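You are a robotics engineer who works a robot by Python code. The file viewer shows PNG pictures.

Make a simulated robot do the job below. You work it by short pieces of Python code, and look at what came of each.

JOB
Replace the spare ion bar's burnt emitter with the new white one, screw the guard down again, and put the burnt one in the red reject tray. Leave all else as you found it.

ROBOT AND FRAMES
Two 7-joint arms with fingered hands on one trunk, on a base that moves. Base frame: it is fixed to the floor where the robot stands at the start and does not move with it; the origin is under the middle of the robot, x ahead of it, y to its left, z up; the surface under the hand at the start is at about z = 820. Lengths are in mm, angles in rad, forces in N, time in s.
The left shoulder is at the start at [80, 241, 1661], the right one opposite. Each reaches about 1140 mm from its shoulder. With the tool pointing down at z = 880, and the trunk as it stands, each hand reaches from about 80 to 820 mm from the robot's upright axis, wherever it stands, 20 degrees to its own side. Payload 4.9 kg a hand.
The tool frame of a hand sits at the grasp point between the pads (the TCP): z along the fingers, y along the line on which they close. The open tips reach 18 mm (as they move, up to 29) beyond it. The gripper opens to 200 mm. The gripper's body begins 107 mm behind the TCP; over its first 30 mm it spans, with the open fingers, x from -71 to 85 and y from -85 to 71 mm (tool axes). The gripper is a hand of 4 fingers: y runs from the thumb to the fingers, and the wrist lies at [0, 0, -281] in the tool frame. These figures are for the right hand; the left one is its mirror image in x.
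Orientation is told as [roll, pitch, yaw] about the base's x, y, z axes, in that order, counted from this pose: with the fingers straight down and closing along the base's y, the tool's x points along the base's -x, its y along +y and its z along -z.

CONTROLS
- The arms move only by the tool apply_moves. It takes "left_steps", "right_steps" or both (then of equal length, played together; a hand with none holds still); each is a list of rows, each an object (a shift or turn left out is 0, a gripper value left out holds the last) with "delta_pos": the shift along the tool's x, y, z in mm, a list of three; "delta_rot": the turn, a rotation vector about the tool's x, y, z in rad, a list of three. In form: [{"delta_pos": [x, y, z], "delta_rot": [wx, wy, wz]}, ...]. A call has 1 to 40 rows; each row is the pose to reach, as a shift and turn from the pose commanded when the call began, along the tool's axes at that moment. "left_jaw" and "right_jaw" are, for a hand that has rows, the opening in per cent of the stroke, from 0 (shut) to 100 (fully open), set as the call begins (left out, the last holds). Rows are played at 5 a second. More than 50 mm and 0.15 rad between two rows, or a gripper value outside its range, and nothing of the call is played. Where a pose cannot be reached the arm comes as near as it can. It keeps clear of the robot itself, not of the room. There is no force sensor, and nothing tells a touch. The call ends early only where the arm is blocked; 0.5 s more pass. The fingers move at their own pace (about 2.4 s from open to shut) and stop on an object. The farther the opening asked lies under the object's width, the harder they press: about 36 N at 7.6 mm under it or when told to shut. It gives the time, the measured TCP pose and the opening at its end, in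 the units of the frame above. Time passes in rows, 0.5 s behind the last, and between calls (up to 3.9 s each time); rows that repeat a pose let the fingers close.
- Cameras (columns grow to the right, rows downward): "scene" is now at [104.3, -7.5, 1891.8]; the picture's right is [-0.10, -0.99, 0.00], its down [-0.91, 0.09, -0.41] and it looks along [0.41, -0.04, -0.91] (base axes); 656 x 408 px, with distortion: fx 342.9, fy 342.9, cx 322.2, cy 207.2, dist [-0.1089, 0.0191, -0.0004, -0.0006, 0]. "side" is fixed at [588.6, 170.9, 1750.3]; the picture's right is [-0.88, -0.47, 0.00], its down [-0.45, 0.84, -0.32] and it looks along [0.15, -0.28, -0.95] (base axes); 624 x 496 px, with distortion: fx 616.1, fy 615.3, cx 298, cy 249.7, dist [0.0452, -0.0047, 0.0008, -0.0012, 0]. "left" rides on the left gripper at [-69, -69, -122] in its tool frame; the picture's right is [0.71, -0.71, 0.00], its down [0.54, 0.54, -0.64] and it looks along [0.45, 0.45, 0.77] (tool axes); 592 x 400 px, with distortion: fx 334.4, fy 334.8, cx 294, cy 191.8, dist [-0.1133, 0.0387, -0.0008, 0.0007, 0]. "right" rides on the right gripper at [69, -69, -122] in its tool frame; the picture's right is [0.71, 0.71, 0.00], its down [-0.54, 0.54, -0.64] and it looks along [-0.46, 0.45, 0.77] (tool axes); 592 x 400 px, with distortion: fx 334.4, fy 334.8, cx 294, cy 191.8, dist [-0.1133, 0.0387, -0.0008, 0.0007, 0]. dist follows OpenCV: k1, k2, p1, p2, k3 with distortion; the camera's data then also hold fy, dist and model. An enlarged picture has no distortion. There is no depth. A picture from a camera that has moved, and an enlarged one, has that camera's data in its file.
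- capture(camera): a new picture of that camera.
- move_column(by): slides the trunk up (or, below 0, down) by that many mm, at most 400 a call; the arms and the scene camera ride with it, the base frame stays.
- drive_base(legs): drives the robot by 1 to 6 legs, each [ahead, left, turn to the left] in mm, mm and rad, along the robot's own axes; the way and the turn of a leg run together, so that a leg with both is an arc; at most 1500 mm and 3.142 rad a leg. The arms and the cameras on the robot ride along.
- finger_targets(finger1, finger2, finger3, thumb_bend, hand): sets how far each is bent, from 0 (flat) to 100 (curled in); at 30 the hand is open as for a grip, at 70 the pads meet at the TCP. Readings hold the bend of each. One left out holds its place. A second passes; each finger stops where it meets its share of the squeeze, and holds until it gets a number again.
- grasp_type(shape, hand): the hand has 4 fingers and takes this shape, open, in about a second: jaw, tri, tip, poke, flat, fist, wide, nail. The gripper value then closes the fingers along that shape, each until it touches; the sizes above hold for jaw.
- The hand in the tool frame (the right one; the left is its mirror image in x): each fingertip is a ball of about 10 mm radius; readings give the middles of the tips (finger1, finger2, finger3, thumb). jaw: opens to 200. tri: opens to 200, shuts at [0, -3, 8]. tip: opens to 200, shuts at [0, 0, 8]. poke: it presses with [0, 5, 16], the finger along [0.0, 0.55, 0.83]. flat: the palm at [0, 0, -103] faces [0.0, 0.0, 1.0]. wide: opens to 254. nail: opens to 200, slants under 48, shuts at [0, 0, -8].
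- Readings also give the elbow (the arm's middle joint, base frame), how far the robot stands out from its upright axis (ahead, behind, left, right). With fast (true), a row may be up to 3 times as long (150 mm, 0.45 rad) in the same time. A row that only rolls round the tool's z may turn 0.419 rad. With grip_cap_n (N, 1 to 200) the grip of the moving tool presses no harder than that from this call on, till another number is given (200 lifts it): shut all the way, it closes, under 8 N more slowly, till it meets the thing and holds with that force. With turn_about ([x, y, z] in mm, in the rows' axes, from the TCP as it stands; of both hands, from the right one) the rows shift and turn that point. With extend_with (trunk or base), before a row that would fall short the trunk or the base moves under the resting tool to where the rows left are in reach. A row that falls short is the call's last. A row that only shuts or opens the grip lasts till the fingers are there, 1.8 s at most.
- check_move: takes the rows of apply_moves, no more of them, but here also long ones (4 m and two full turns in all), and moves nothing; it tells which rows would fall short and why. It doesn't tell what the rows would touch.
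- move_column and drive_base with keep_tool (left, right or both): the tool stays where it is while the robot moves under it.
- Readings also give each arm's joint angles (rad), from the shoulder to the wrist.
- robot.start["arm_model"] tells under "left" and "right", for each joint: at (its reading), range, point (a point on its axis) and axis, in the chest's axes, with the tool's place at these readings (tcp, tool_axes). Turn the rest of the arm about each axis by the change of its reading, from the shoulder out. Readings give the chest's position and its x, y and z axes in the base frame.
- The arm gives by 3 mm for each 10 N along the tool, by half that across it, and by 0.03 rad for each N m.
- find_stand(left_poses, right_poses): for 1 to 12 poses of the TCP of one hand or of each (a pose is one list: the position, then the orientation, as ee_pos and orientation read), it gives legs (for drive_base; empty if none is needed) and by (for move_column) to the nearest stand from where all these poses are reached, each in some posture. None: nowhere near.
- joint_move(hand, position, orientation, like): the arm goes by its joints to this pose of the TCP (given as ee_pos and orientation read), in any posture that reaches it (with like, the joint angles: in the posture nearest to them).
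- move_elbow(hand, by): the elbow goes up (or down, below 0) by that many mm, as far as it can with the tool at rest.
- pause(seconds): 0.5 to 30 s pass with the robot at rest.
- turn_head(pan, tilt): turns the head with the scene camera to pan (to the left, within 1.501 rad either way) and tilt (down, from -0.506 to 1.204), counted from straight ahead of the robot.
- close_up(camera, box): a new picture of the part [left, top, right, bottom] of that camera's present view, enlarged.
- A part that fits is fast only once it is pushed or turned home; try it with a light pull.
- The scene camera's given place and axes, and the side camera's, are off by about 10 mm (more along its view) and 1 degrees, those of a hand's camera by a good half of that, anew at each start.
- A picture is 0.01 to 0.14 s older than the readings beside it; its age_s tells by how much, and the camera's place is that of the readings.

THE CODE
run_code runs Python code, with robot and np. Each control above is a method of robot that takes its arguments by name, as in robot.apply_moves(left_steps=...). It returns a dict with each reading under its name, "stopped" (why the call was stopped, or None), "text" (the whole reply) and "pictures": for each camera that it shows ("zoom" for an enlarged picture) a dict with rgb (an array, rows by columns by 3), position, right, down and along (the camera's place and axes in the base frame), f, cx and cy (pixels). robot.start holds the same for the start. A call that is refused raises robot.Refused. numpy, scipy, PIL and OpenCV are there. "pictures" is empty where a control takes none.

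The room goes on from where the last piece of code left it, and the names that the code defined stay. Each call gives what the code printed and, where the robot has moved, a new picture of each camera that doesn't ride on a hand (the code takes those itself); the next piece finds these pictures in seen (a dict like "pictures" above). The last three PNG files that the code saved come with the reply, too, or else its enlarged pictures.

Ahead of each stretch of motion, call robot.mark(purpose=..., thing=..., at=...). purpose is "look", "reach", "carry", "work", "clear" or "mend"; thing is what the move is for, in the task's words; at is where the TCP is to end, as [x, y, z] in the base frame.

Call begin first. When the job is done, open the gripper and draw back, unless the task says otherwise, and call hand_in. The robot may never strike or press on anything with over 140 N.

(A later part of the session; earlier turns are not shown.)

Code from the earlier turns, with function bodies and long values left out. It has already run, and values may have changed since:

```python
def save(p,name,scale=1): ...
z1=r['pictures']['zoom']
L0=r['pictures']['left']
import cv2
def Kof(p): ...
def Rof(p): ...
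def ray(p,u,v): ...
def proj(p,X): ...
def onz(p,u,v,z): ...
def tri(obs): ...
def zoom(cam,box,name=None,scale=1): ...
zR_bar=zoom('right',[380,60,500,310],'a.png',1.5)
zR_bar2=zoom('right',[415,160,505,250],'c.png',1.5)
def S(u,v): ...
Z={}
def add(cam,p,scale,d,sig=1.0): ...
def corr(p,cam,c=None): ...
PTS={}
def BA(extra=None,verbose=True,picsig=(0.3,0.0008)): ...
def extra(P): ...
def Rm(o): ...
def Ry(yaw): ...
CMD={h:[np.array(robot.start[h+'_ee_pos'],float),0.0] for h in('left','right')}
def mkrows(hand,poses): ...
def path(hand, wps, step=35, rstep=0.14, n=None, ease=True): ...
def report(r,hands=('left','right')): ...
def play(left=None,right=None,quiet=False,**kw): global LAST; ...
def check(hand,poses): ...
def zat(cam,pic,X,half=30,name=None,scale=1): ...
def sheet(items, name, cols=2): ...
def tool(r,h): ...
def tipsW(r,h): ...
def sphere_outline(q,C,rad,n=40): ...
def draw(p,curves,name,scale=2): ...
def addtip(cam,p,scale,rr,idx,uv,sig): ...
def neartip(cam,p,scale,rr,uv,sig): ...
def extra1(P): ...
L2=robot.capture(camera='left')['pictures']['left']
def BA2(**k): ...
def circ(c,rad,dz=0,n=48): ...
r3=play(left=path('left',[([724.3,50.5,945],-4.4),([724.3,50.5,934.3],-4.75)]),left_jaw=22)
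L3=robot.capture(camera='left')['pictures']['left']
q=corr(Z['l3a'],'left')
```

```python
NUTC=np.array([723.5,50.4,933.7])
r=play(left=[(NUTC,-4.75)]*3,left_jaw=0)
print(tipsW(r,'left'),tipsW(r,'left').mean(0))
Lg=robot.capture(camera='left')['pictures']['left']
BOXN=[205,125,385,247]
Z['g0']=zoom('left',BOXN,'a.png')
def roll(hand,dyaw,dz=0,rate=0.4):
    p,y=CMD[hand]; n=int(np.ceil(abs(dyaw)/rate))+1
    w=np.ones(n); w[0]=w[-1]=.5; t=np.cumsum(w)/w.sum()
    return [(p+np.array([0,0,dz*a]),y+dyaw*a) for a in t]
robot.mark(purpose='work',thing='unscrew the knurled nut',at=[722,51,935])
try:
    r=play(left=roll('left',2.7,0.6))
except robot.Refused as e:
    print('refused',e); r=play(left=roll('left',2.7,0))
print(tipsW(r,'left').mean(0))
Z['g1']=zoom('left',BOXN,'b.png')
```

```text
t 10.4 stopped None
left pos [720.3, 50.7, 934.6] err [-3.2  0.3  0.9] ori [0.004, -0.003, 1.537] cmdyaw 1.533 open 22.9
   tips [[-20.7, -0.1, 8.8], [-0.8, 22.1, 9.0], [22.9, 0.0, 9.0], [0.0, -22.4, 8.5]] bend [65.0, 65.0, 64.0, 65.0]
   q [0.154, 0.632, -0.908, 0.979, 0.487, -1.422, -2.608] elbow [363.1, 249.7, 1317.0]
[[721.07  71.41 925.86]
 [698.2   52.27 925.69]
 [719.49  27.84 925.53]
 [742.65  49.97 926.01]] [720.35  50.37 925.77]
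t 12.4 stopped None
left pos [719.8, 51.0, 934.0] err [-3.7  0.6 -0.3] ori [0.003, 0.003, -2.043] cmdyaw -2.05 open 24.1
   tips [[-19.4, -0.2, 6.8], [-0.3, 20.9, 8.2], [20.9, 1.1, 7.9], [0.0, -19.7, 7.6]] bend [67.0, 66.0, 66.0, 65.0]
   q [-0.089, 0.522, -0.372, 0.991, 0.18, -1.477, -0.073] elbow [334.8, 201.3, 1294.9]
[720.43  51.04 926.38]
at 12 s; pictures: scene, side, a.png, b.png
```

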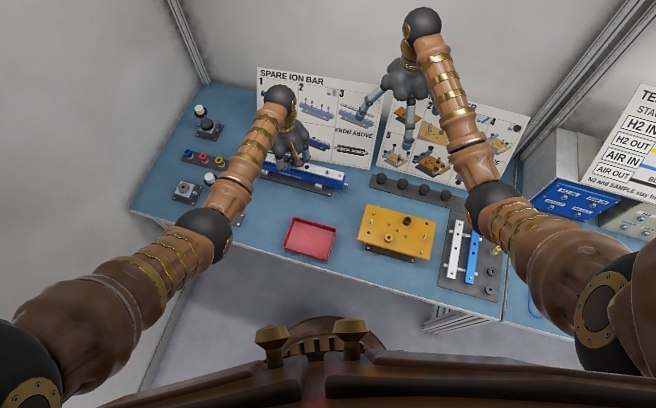

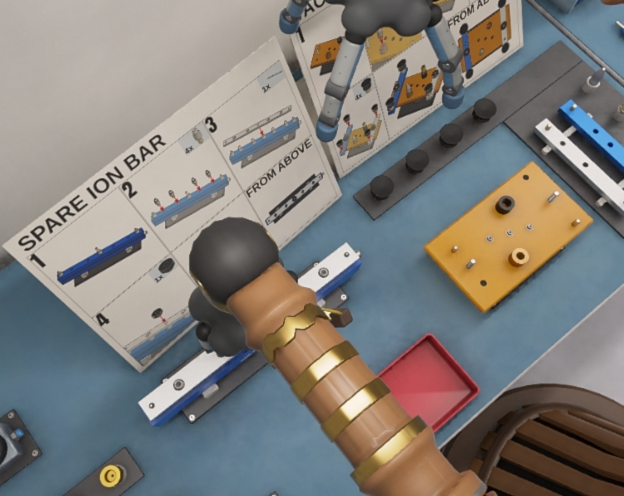

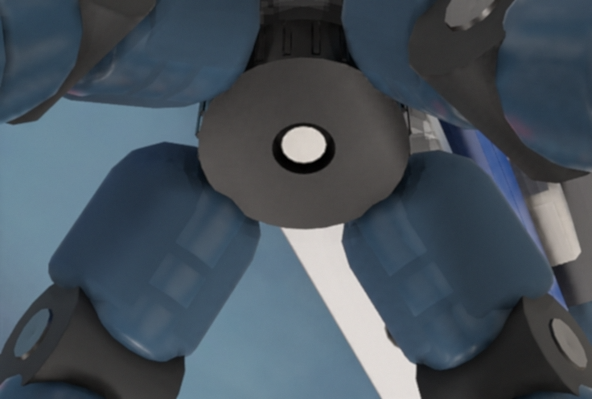

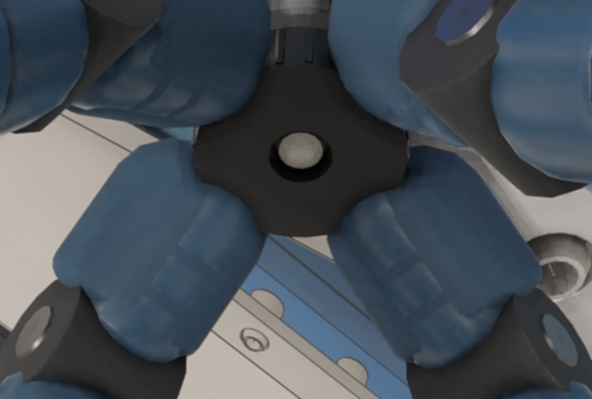

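```python
r=play(left=roll('left',3.0,0.9),grip_cap_n=18)
print(tipsW(r,'left').mean(0)); print([l for l in r['text'].split('\n') if 'allow' in l])
Lg2=robot.capture(camera='left')['pictures']['left']
Z['g2']=zoom('left',BOXN,'a.png')
Z['g2b']=zoom('left',[250,140,345,204],'b.png',1.5)
Z['c_n2']=zoom('scene',[255,140,335,190],'c.png',1.5)
```

```text
t 14.5 stopped None
left pos [721.6, 51.3, 935.0] err [-1.9  0.9 -0.2] ori [0.0, 0.002, 0.957] cmdyaw 0.95 open 23.4
   tips [[-20.1, -0.9, 8.4], [-0.3, 19.5, 7.1], [21.4, -1.0, 7.7], [0.3, -21.9, 7.8]] bend [66.0, 66.0, 66.0, 65.0]
   q [-0.377, 0.511, 0.162, 0.991, -0.077, -1.492, 2.768] elbow [318.5, 153.7, 1290.0]
[722.28  50.4  927.25]
["left joints allow a turn about the tool's z of: [6.109, -0.349]"]
at 15 s; pictures: scene, side, a.png, b.png, c.png
```

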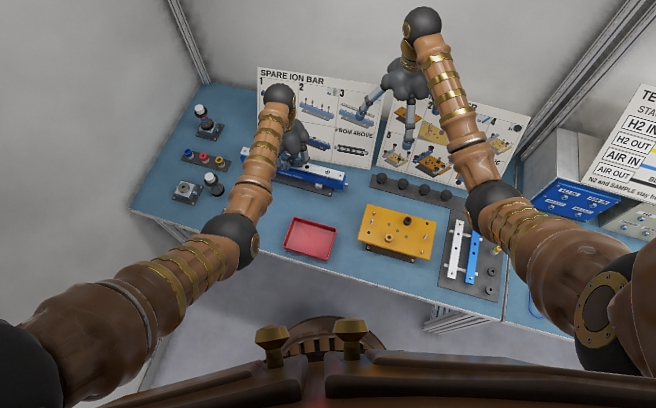

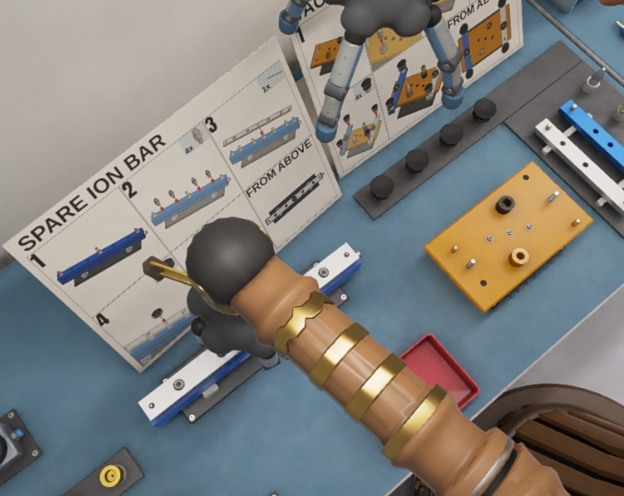

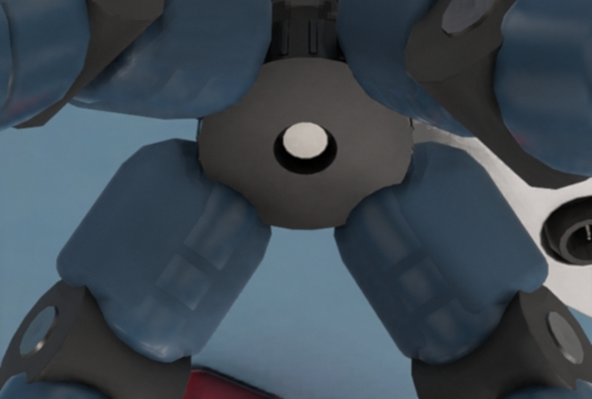

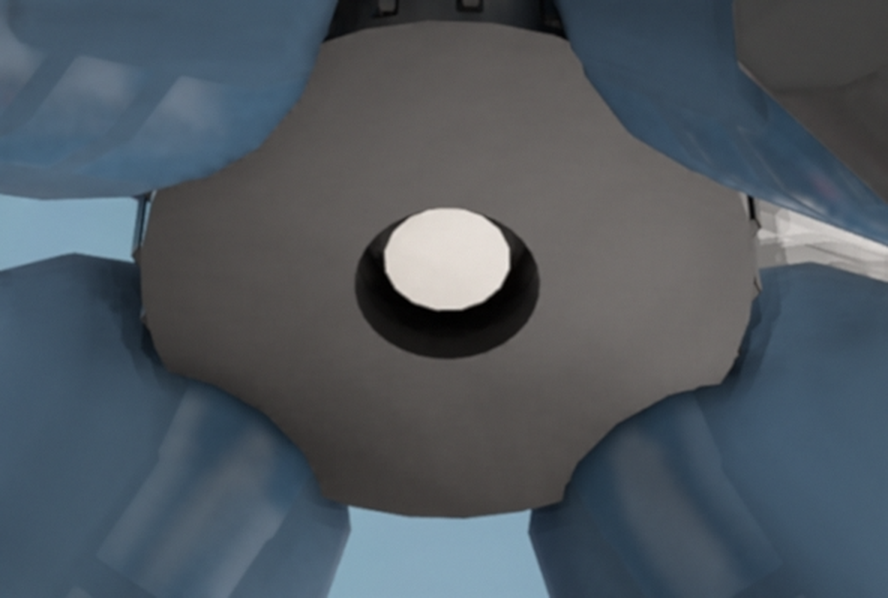

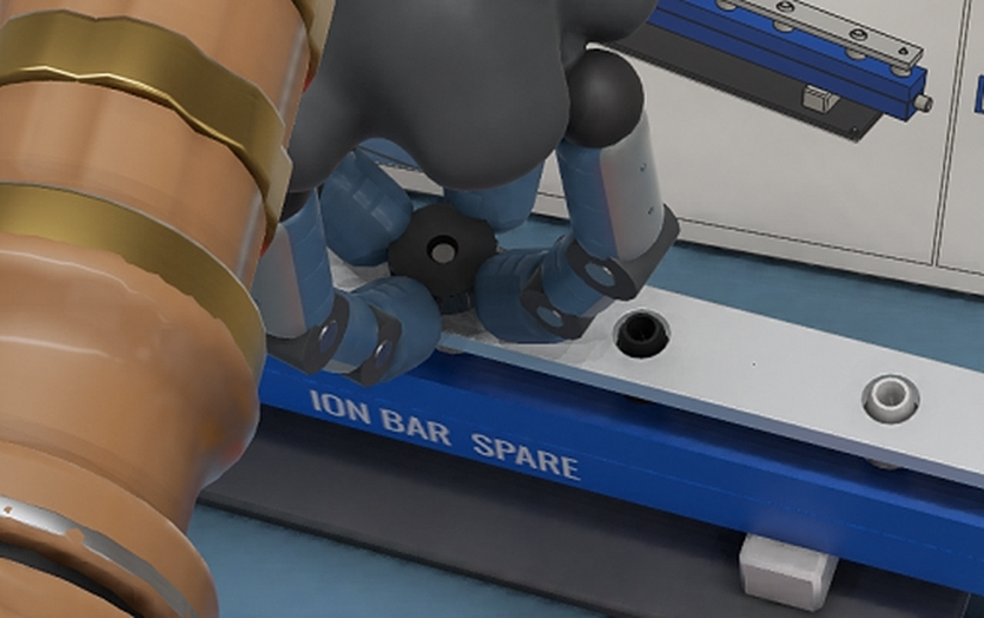

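```python
YA,YB=-4.85,1.0
BOXS=[250,140,345,204]
def stroke_off(z0,lift=2.2,cap=15):
    p,y=CMD['left']; c=np.array([NUTC[0],NUTC[1],z0])
    back=roll('left',YA-y,z0-p[2])
    play(left=[(p,y)]*2+back,left_jaw=21,quiet=True)
    r=play(left=[(c,YA)],left_jaw=0,grip_cap_n=cap,quiet=True); print('grip',r['left_ee_pos'],r['left_opening'],tipsW(r,'left').mean(0),'j7',r['left_joint angles'][6],r['time'])
    a=zoom('left',BOXS)
    r=play(left=roll('left',YB-YA,lift),quiet=True); print('end ',r['left_ee_pos'],r['left_opening'],tipsW(r,'left').mean(0),'j7',r['left_joint angles'][6],r['time'])
    b=zoom('left',BOXS)
    return a,b
a,b=stroke_off(934.6)
sheet([(a,'left',[]),(b,'left',[])],'a.png')
Z['c_n3']=zoom('scene',[270,145,320,176],'c.png',1.5)
```

```text
grip [721.1, 50.4, 934.1] 23.5 [720.89  50.37 926.45] j7 -2.702 21.2
end  [720.6, 49.2, 935.9] 22.5 [720.07  49.32 928.  ] j7 2.815 25.1
at 25 s; pictures: scene, side, a.png, c.png
```

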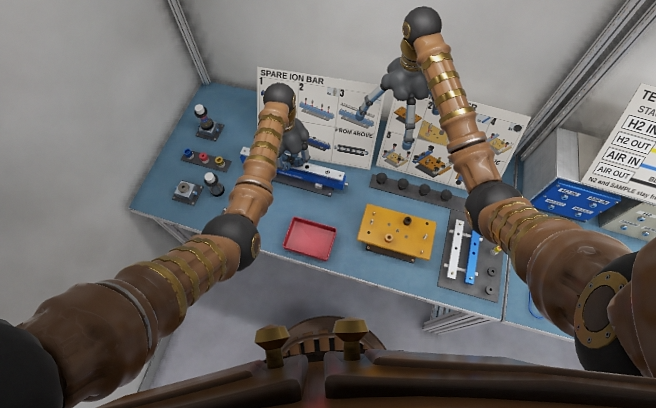

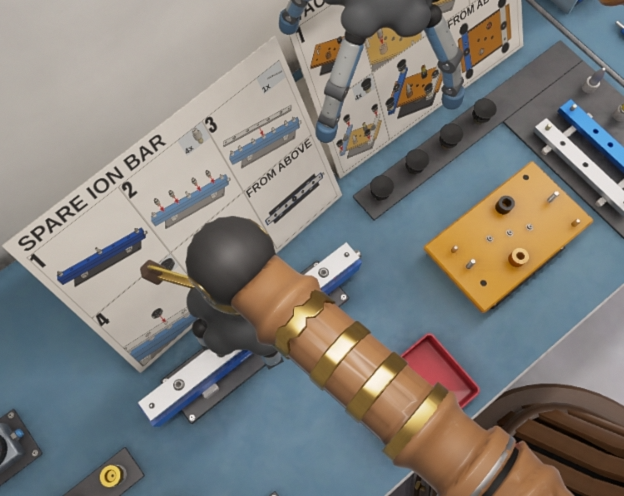

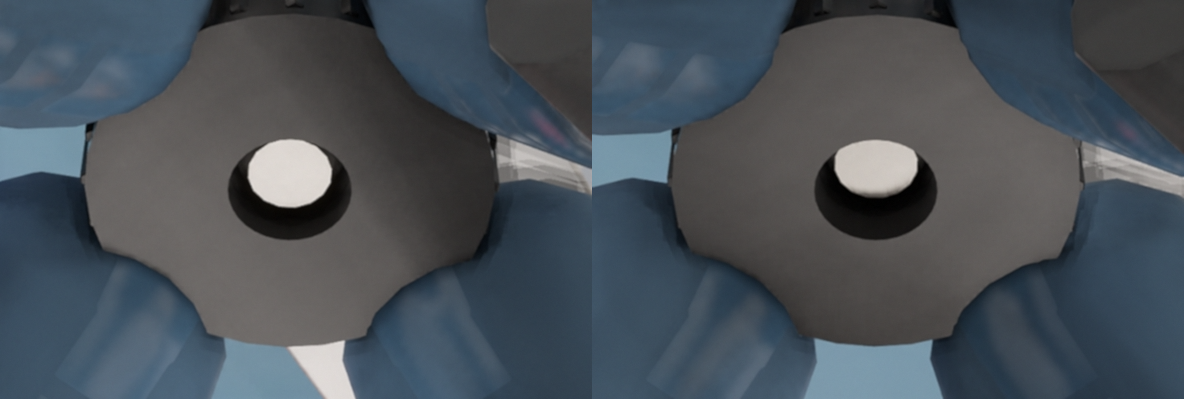

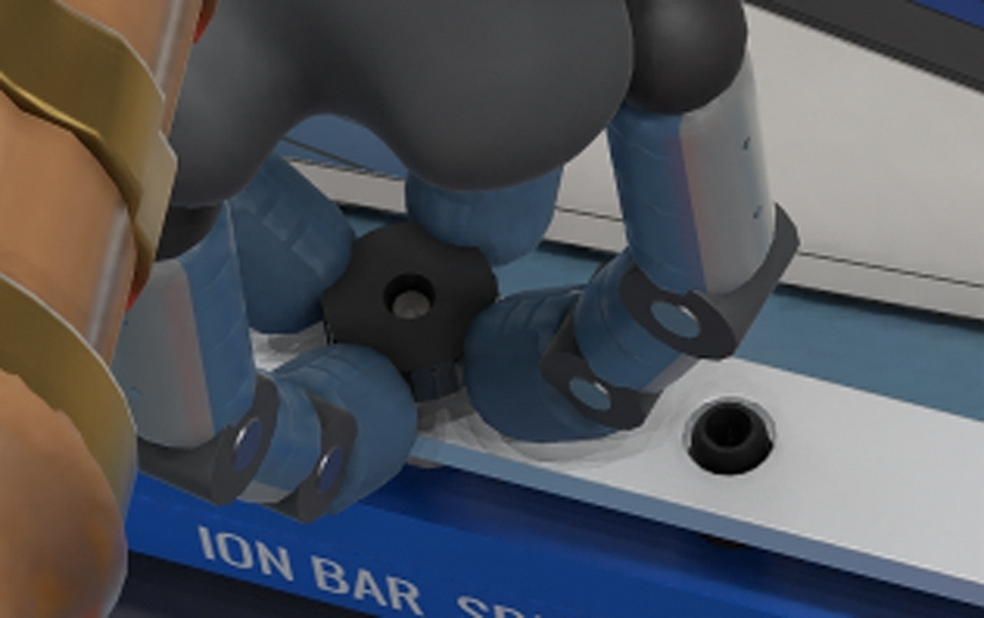

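```python
def stud_depth(p):
    g=np.asarray(p['rgb']).astype(float).mean(2)
    sub=g[110:270,215:385]
    dark=sub<0.62*np.median(sub[[0,-1]][:, :]); bright=sub>np.median(sub[[0,-1]])*1.35+5
    m=(dark|bright).astype(np.uint8); m=cv2.morphologyEx(m,cv2.MORPH_CLOSE,np.ones((7,7)))
    n,lab,st,cen=cv2.connectedComponentsWithStats(m); k=1+np.argmax(st[1:,4]); x,y,w,h,_=st[k]
    b=bright&(lab==k); ys=np.where(b.sum(1)>6)[0]
    hb=y+h-1
    if len(ys)==0: return None,(x+215+w/2,hb+110,w)
    return round((hb-ys.max()-16)/8.7,2),(x+215+w/2,hb+110,w)
print(stud_depth(a),stud_depth(b))
a,b=stroke_off(935.9,2.5)
print(stud_depth(a),stud_depth(b))
sheet([(a,'left',[]),(b,'left',[])],'a.png')
```

```text
(np.float64(1.95), (np.float64(289.5), np.int32(239), np.int32(123))) (np.float64(3.56), (np.float64(284.0), np.int32(239), np.int32(122)))
grip [719.7, 52.3, 935.0] 24.7 [719.97  51.57 927.07] j7 -2.702 31.4
end  [720.6, 51.9, 937.8] 24.6 [721.21  51.01 929.7 ] j7 2.808 35.0
(np.float64(3.1), (np.float64(312.0), np.int32(226), np.int32(122))) (np.float64(5.52), (np.float64(309.5), np.int32(223), np.int32(123)))
at 35 s; pictures: scene, side, a.png
```

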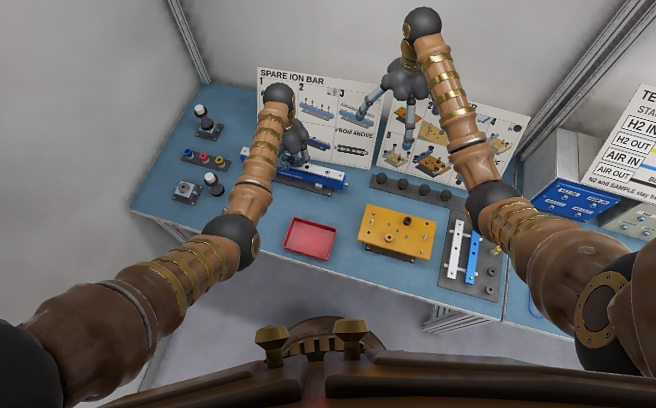

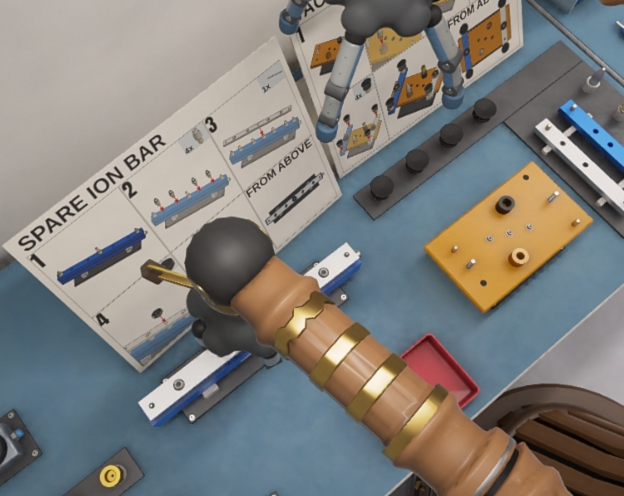

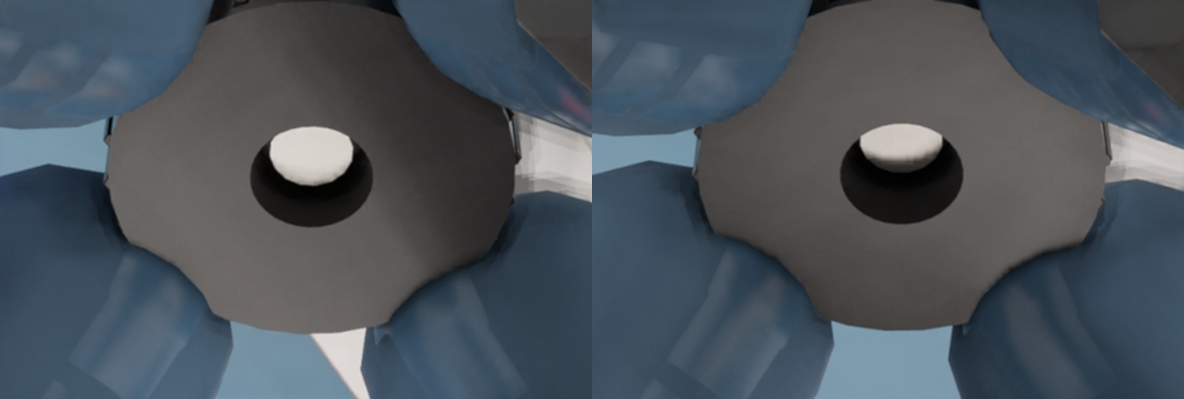

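```python
def stud_depth(p):
    g=np.asarray(p['rgb']).astype(float).mean(2)
    sub=g[90:280,200:400]; med=np.median(sub[[0,-1]])
    dark=sub<0.62*med; bright=sub>med*1.35+5
    m=(dark|bright).astype(np.uint8); m=cv2.morphologyEx(m,cv2.MORPH_CLOSE,np.ones((9,9)))
    n,lab,st,cen=cv2.connectedComponentsWithStats(m); k=1+np.argmax(st[1:,4]); x,y,w,h,_=st[k]
    hb=y+h-1; col=sub[y:hb-12,x+w//2-5:x+w//2+6].mean(1)
    ys=np.where(col>col[-12:].min()+22)[0]
    if len(ys)==0: return None,(float(x+200+w/2),int(hb+90),int(w))
    return float(round((hb-(ys.max()+y)-16)/8.7,2)),(float(x+200+w/2),int(hb+90),int(w))
print(stud_depth(a),stud_depth(b))
a,b=stroke_off(937.2,2.8)
print(stud_depth(a),stud_depth(b))
sheet([(a,'left',[]),(b,'left',[])],'a.png')
```

```text
(2.87, (312.0, 226, 122)) (4.37, (309.5, 223, 123))
grip [720.7, 51.4, 937.9] 25.2 [720.98  51.31 930.15] j7 -2.695 41.4
end  [719.9, 51.6, 938.4] 25.1 [720.67  51.62 930.92] j7 2.813 45.1
(4.14, (302.5, 220, 123)) (6.67, (290.5, 221, 123))
at 45 s; pictures: scene, side, a.png
```

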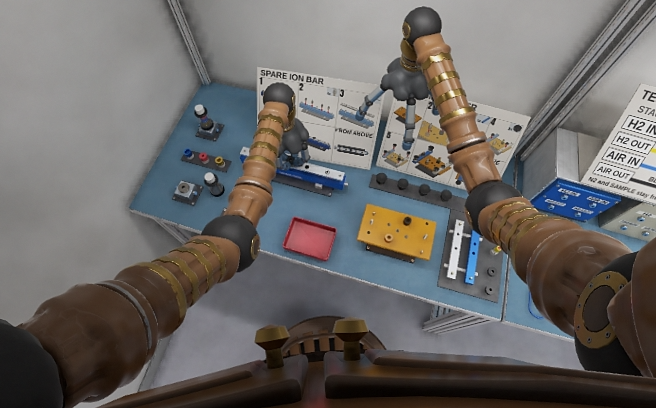

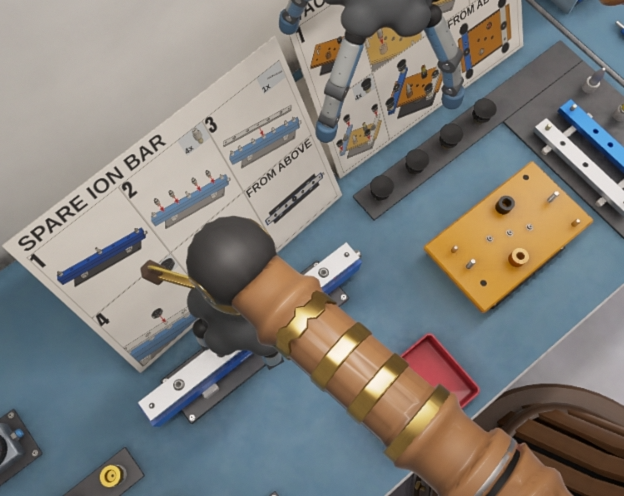

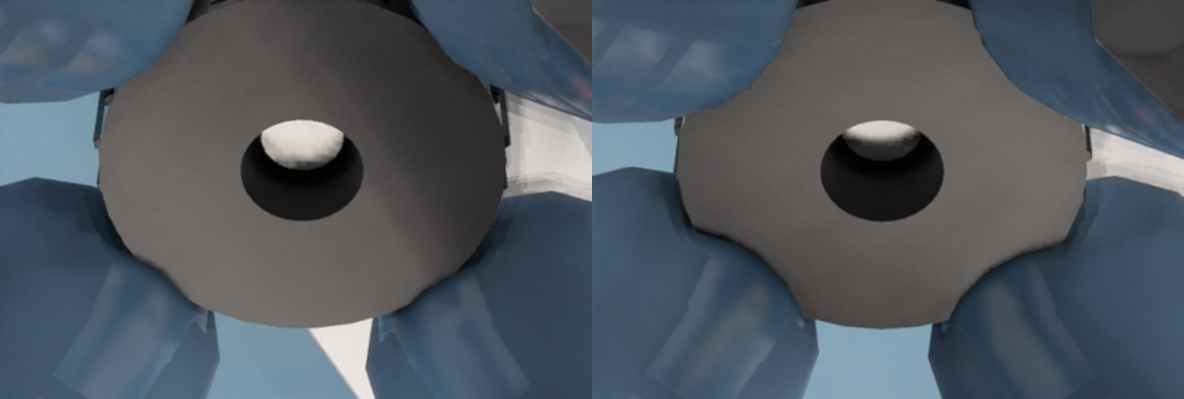

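```python
a,b=stroke_off(937.2,3.0)
print(stud_depth(a),stud_depth(b))
sheet([(a,'left',[]),(b,'left',[])],'a.png')
Z['c_n5']=zoom('scene',[270,145,320,176],'c.png',1.5)
```

```text
grip [719.6, 51.0, 936.5] 24.1 [719.83  50.76 928.9 ] j7 -2.71 51.8
end  [720.4, 51.3, 940.8] 23.5 [721.08  51.11 933.2 ] j7 2.817 55.5
(6.32, (307.0, 228, 124)) (9.66, (300.0, 234, 124))
at 56 s; pictures: scene, side, a.png, c.png
```

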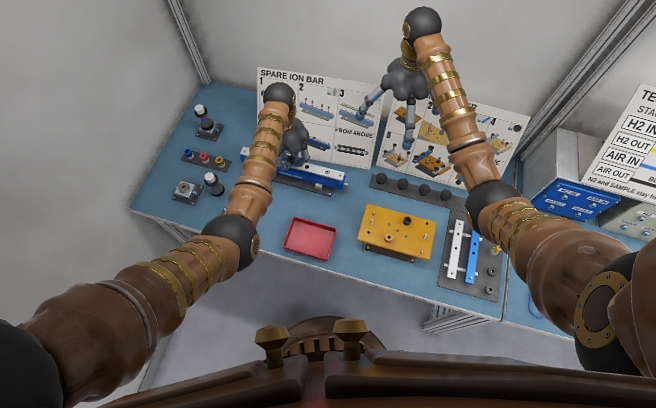

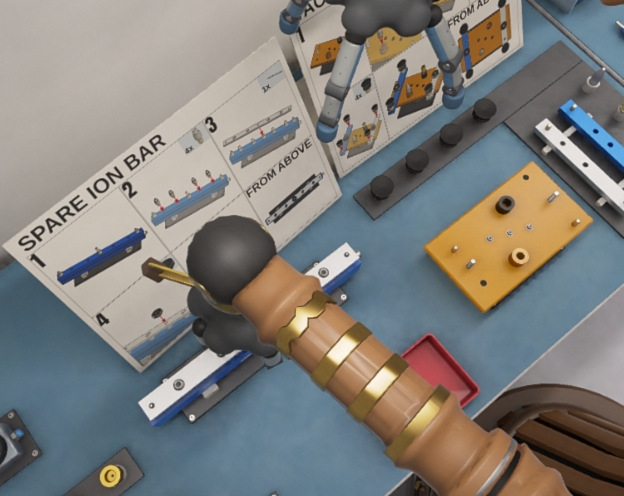

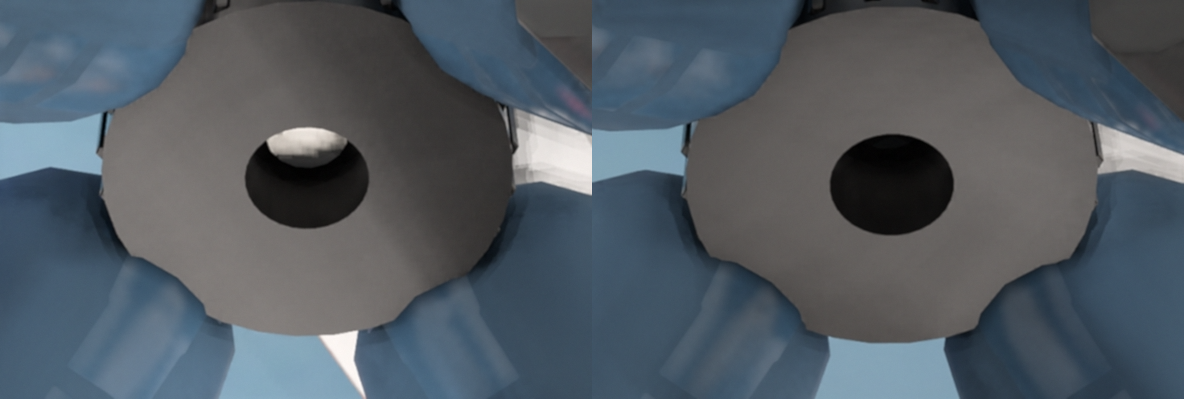

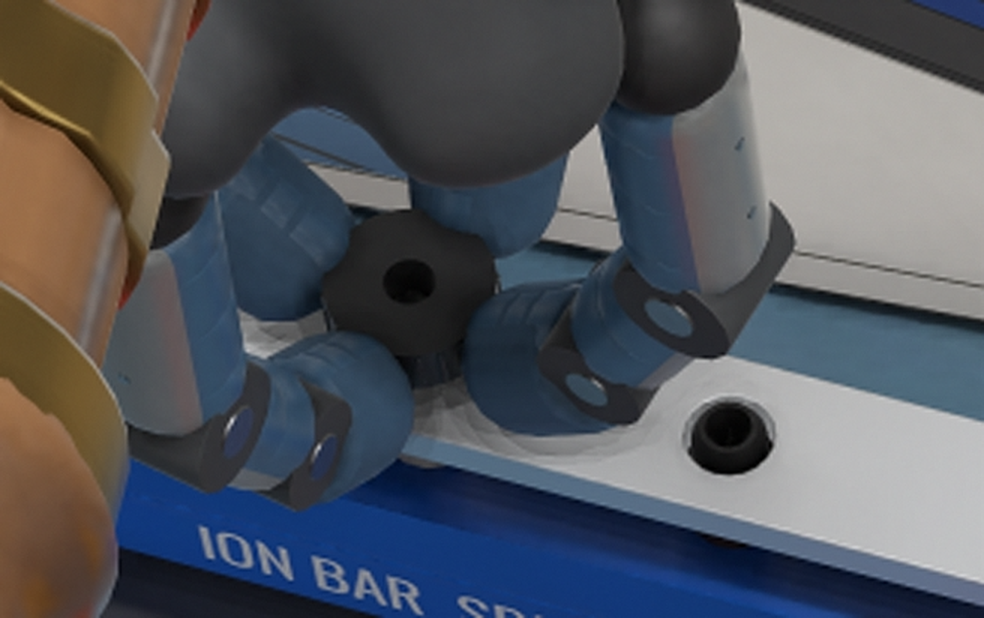

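```python
print('board corner',tri([(corr(Z['s_L'],'side'),*S(187,118)),(corr(Z['l1b'],'left'),241,334)]), tri([(corr(z1,'side'),525,234),(corr(zR_bar,'right'),*S(206,4))]))
robot.mark(purpose='carry',thing='knurled nut, to a free spot on the bench',at=[618,130,840])
c=CMD['left'][0].copy()
up=[(c+[0,0,dz],YB) for dz in (3,8,15,24)]
r=play(left=up)
Z['c_n6']=zoom('scene',[255,135,335,185],'a.png',1.5)
Z['l_n6']=zoom('left',[205,60,385,247],'b.png',1.5)
```

```text
board corner (array([846.2 , 177.79, 826.29]), array([0.1, 0.1])) (array([ 717.96, -219.18,  825.3 ]), array([0., 0.]))
t 56.9 stopped None
left pos [719.0, 50.5, 964.4] err [-4.5  0.1  0.2] ori [0.0, 0.001, 1.0] cmdyaw 1.0 open 23.5
   tips [[-20.6, -0.4, 7.4], [-0.4, 20.5, 7.0], [21.2, -0.5, 8.3], [-0.8, -21.9, 8.1]] bend [66.0, 66.0, 66.0, 65.0]
   q [-0.387, 0.496, 0.168, 1.087, -0.079, -1.573, 2.81] elbow [312.7, 155.3, 1283.7]
at 57 s; pictures: scene, side, a.png, b.png
```

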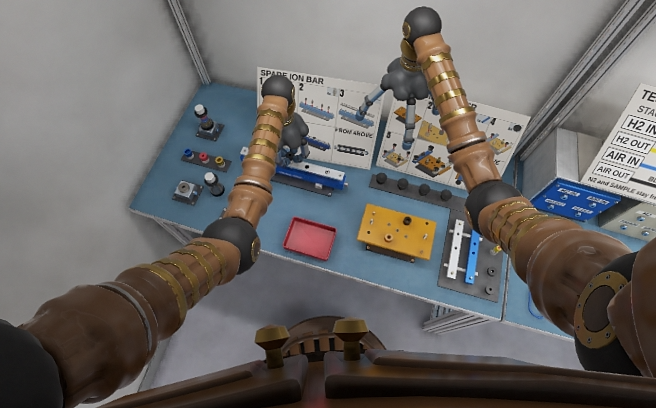

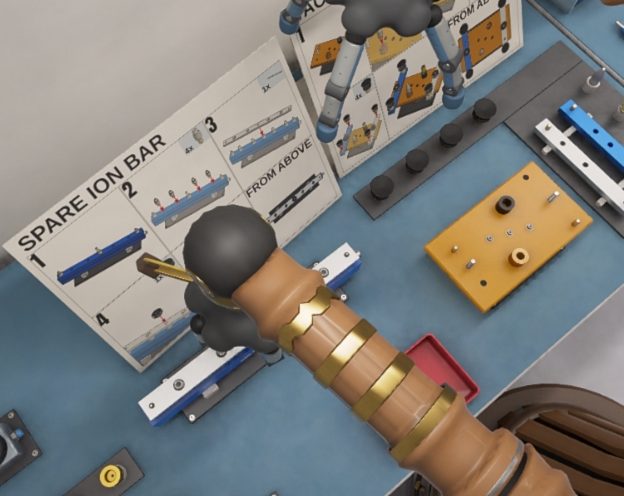

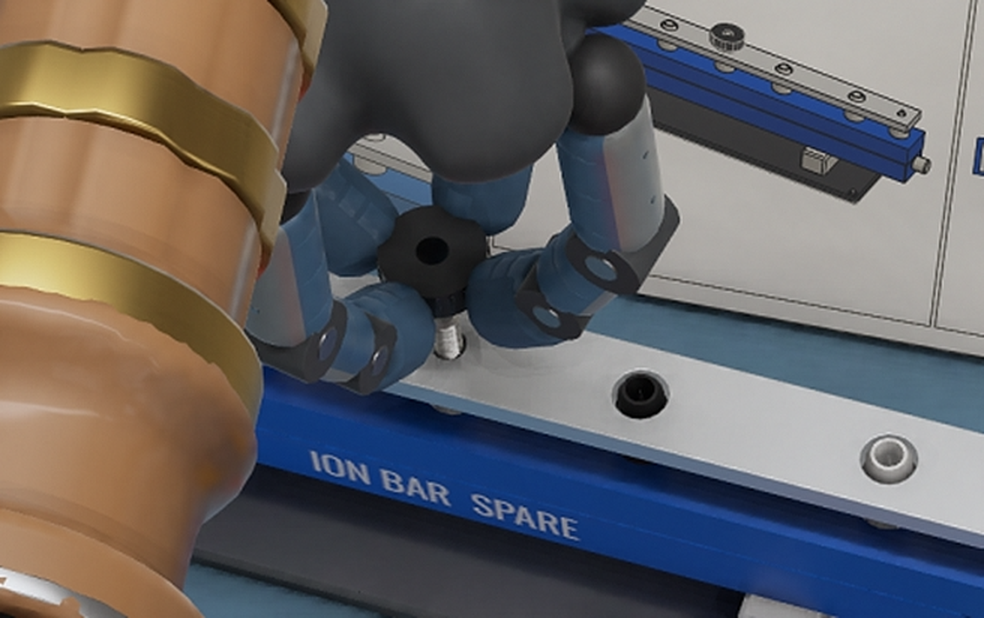

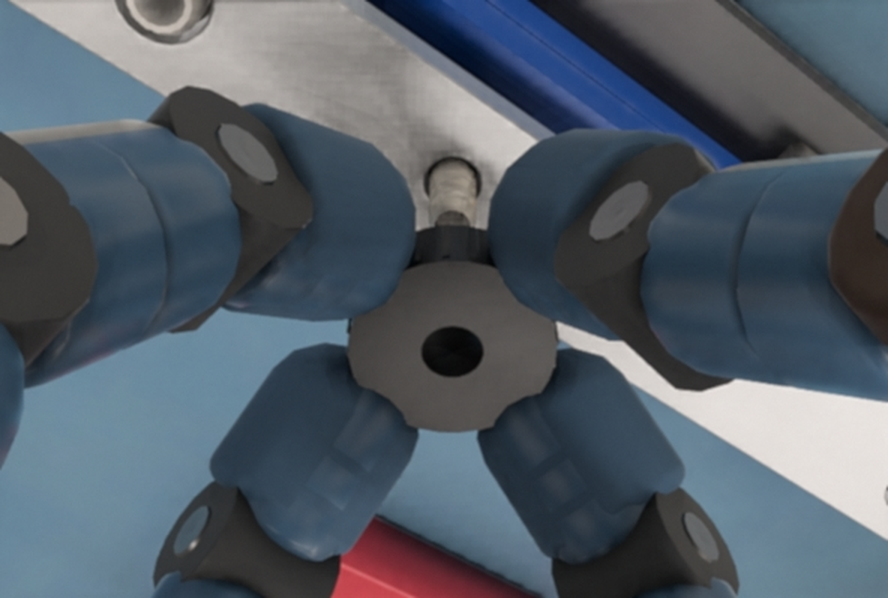

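```python
NUTP=np.array([620.,130.,841.5])
pl=path('left',[([650,108,950],0.85),([622,129,885],0.75),([620,130,850],0.7)],step=25)
pl+= [(np.array([620,130,z]),0.7) for z in (846,843,841.5)]
pr=path('right',[([705,-225,1110],0.15),([690,-150,1050],0.391)],n=len(pl))
r=play(left=pl,right=pr,right_jaw=36)
Z['l_n7']=zoom('left',[180,60,410,247],'b.png',1.5)
Z['c_n7']=zoom('scene',[235,180,305,224],'a.png',1.5)
R1=robot.capture(camera='right')['pictures']['right']; save(R1,'c.png',1.5); rr1=r
```

```text
t 60.3 stopped None
left pos [617.1, 129.9, 841.3] err [-2.9 -0.1 -0.2] ori [0.0, 0.001, 0.698] cmdyaw 0.7 open 23.5
   tips [[-20.6, 0.4, 7.9], [0.7, 19.8, 7.1], [21.2, -0.5, 8.3], [-0.8, -21.9, 8.1]] bend [66.0, 66.0, 65.0, 65.0]
   q [-0.321, 0.239, 0.161, 1.162, -0.038, -1.396, 2.442] elbow [221.3, 200.5, 1237.9]
right pos [691.1, -147.0, 1051.0] err [1.1 3.  1. ] ori [0.0, -0.001, 0.392] cmdyaw 0.391 open 71.7
   tips [[44.8, 0.5, 7.8], [0.0, 45.0, 8.0], [-44.6, 0.1, 7.8], [0.0, -45.9, 9.4]] bend [56.0, 56.0, 56.0, 55.0]
   q [0.405, 0.487, -0.815, 1.466, 0.354, -1.798, -1.532] elbow [307.8, -306.1, 1277.0]
at 60 s; pictures: scene, side, b.png, a.png, c.png
```

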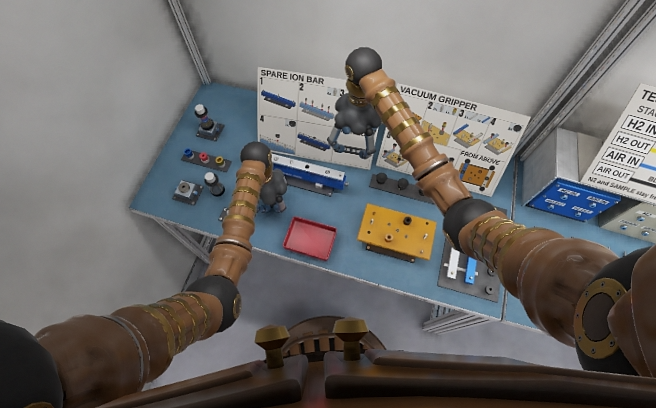

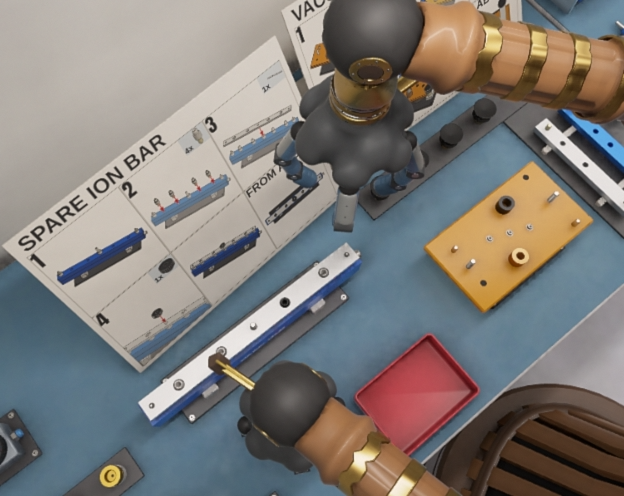

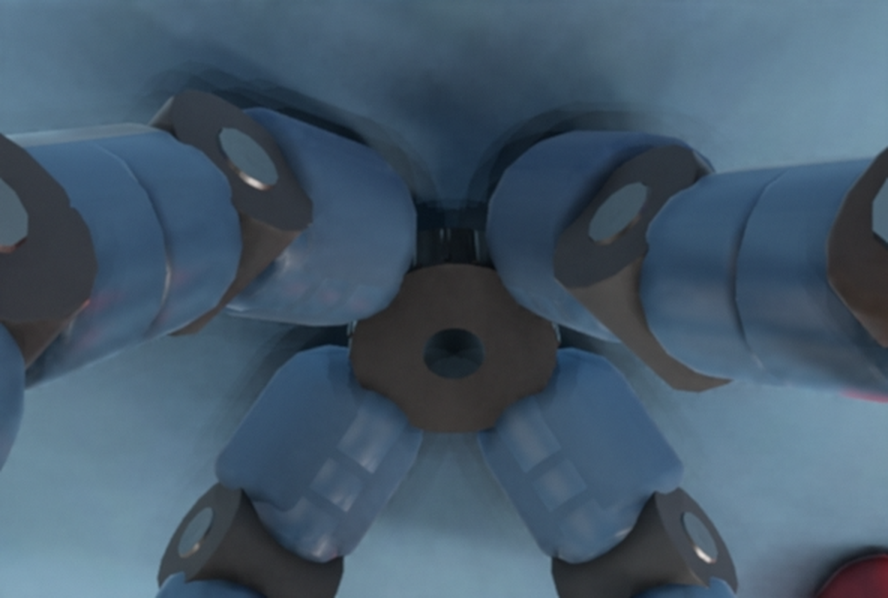

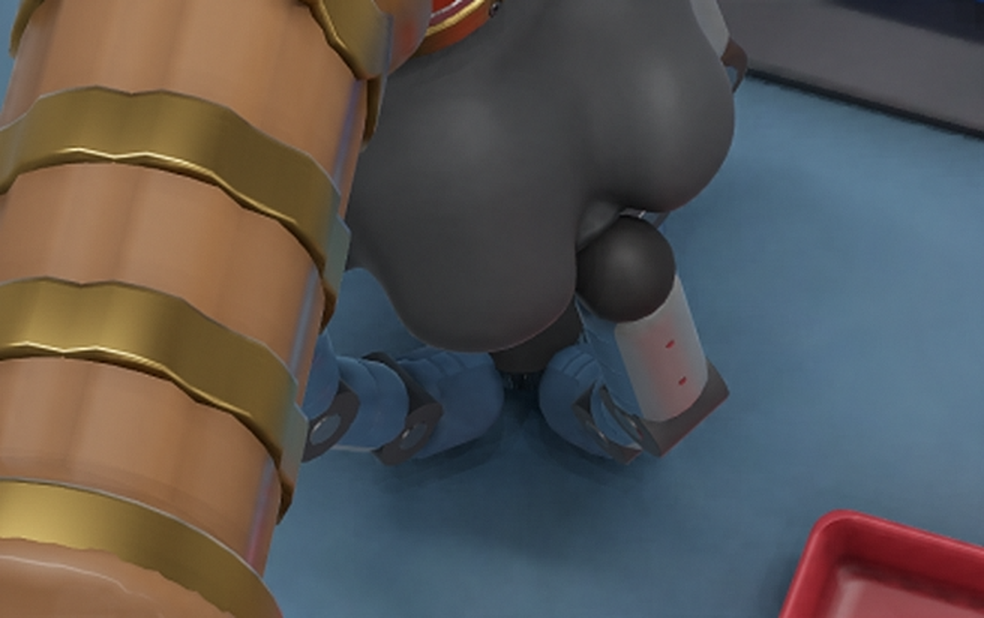

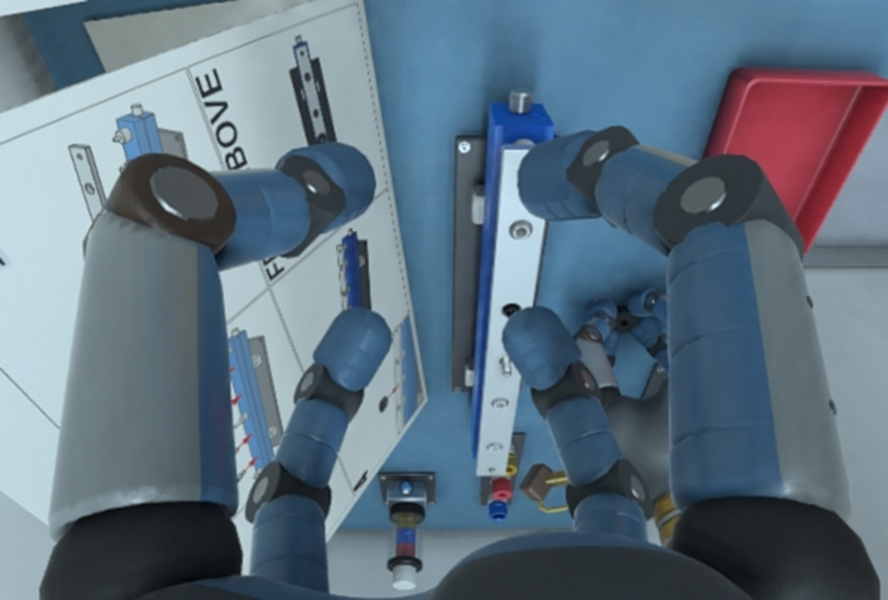

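```python
scn=seen['scene']
print('white cap',tri([(corr(L0,'left'),*S(272,108)),(corr(scn,'scene'),209.5,177)]))
print('valve knob',tri([(corr(L0,'left'),*S(212,183)),(corr(scn,'scene'),184,187)]))
Z['r1a']=zoom('right',[290,55,410,175]); Z['r1b']=zoom('right',[285,225,400,325])
sheet([(Z['r1a'],'right',['sBR','bBR','gBR','h4'])],'a.png',1); sheet([(Z['r1b'],'right',['h2','sBL','gBL','gFL','pinL'])],'b.png',1)
Z['s_nut2']=zoom('side',[205,280,309,363],'c.png',1.5)
```

```text
white cap (array([695.96, 322.08, 912.93]), array([1., 1.]))
valve knob (array([696.44, 427.27, 864.2 ]), array([0.3, 0.3]))
sBR 155.9 151.2
bBR 223.2 101.4
gBR 241.0 155.8
h4 276.6 329.4
h2 250.6 170.9
sBL 141.6 136.9
gBL 192.2 361.9
gFL 265.1 360.9
pinL 230.0 346.2
at 60 s; pictures: a.png, b.png, c.png
```

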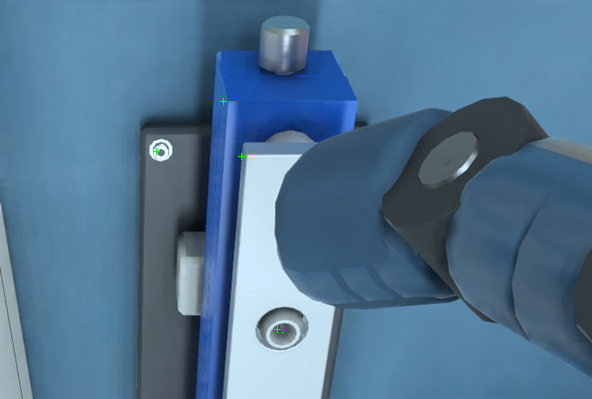

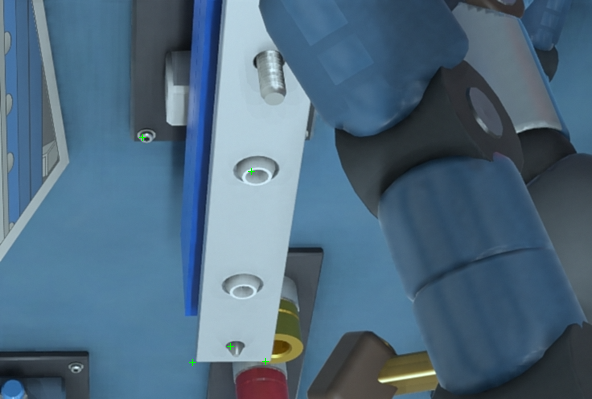

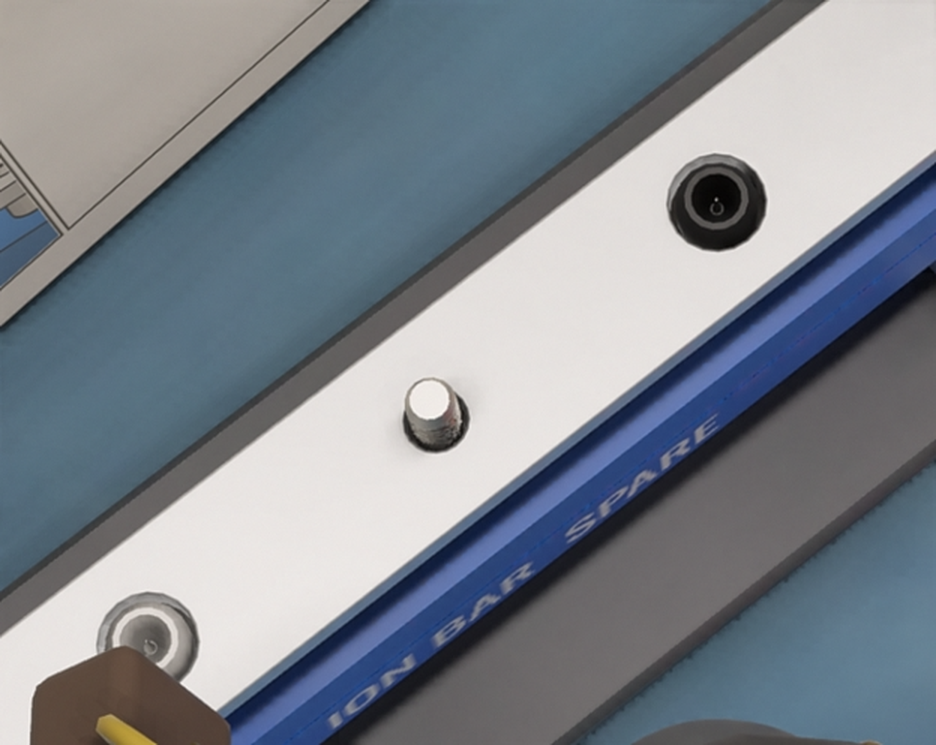

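```python
add('right',Z['r1a'],1,{'sBR':(161,152),'bBR':(228,101),'gBR':(245,155),'h4':(282,328.5),'bFR':(357,99)},1.3)
add('right',Z['r1b'],1,{'h2':(256.5,170),'sBL':(147,137.5),'gBL':(197,361),'pinL':(235,346),'hs':(270,61),'stud':(274,98),'h1':(243,285.5)},1.3)
add('side',Z['s_nut2'],1.5,{'hs':(436,419),'stud':(429,399)})
BA2(picsig=(0.5,0.0015))
robot.mark(purpose='clear',thing='knurled nut',at=[590,250,975])
play(left=[(CMD['left'][0],0.7)],left_jaw=22,quiet=True)
robot.mark(purpose='reach',thing='guard',at=[721,51,918])
pl=[(np.array([620,130,z]),0.7) for z in (847,862)]
sv=CMD['left']; CMD['left']=list(pl[-1]); pl+=path('left',[([612,155,925],0.3),([590,250,975],-1.18)],ease=False); CMD['left']=sv
GY=np.radians(22.4)
pr=[(CMD['right'][0],0.391)]*5+path('right',[([708,-10,1010],GY),([720.5,48.5,955],GY)],n=len(pl)-5)
print(len(pl),len(pr))
r=play(left=pl,right=pr); rr2=r
R2=robot.capture(camera='right')['pictures']['right']; save(R2,'a.png',1.5)
L4=robot.capture(camera='left')['pictures']['left']; save(L4,'b.png',1.5)
```

```text
cost 27.289905155335248
scene [-7.19 -1.49 14.37] [  3.25 -10.51   1.08] +- [5.17 4.86 2.49] [4.32 4.48 2.17]
side [-3.    2.51 -0.55] [  0.4    1.77 -12.8 ] +- [3.06 3.   1.85] [3.39 3.59 2.23]
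left [-0.1   3.51 12.79] [ 6.89 -3.11 -7.67] +- [0.65 0.68 0.65] [2.45 2.73 1.96]
right [ -1.68  -1.49 -11.52] [-4.92 -0.71  7.35] +- [0.87 0.9  0.93] [2.42 2.5  2.88]
bBR [ 667.16 -125.13  890.16] [0.59 0.52 0.94]
bFR [ 634.43 -111.46  890.11] [0.56 0.5  0.91]
bdTL [ 990.16  131.09 1081.32] [ 8.1   1.91 12.56]
bdTR [ 851.87 -256.5  1095.71] [ 5.06  6.81 10.6 ]
gBL [803.77 211.06 913.5 ] [0.65 0.71 0.86]
gBR [ 666.35 -119.22  913.51] [0.54 0.49 0.85]
gFL [776.75 221.77 913.53] [0.63 0.68 0.86]
gFR [ 639.25 -108.04  913.39] [0.53 0.51 0.85]
h1 [788.59 234.16 870.  ] [219.99 776.36 500.  ]
h2 [742.71 102.17 913.54] [0.46 0.41 0.86]
h3 [700.5    0.97 913.61] [0.43 0.37 0.84]
h4 [673.7  -63.38 913.55] [0.48 0.44 0.83]
hs [721.57  51.46 913.66] [0.48 0.43 0.96]
k1 [590.06 232.12 828.48] [0.55 0.61 1.25]
k2 [557.01 245.86 828.45] [0.65 0.67 1.26]
k3 [582.24 306.48 828.46] [0.71 0.81 1.26]
k4 [615.38 292.71 828.44] [0.67 0.77 1.26]
new [586.18 269.54 869.57] [0.6  0.67 1.17]
nut [721.54  51.38 929.54] [0.43 0.4  0.86]
pinL [786.   205.73 913.54] [0.62 0.67 0.86]
pinR [ 657.25 -102.93  913.6 ] [0.52 0.49 0.84]
sBL [806.65 169.99 830.78] [0.8  1.09 1.07]
sBR [697.25 -92.53 830.79] [0.67 0.51 1.06]
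sFL [745.8  194.97 830.79] [0.66 0.68 1.07]
sFR [636.57 -67.37 830.78] [0.56 0.5  1.05]
stud [721.76  51.46 928.21] [0.47 0.44 0.93]

16 16
t 65.2 stopped None
left pos [588.1, 253.8, 975.6] err [-1.9  3.8  0.6] ori [0.001, -0.004, -1.182] cmdyaw -1.18 open 44.7
   tips [[-32.2, 0.2, 7.8], [0.2, 30.7, 8.6], [32.3, -0.2, 8.0], [0.5, -31.6, 7.9]] bend [61.0, 61.0, 61.0, 61.0]
   q [-0.058, 0.108, 0.089, 1.658, -0.01, -1.758, 0.358] elbow [167.2, 240.9, 1219.2]
right pos [719.0, 51.4, 954.0] err [-1.5  2.9 -1. ] ori [-0.002, 0.004, 0.394] cmdyaw 0.391 open 71.7
   tips [[44.8, 0.5, 7.8], [0.0, 45.0, 8.0], [-44.6, 0.1, 7.8], [0.0, -45.9, 9.4]] bend [56.0, 56.0, 56.0, 55.0]
   q [-0.101, 0.696, -0.764, 0.857, 0.464, -1.421, -1.304] elbow [385.3, -180.4, 1336.0]
at 65 s; pictures: scene, side, a.png, b.png
```

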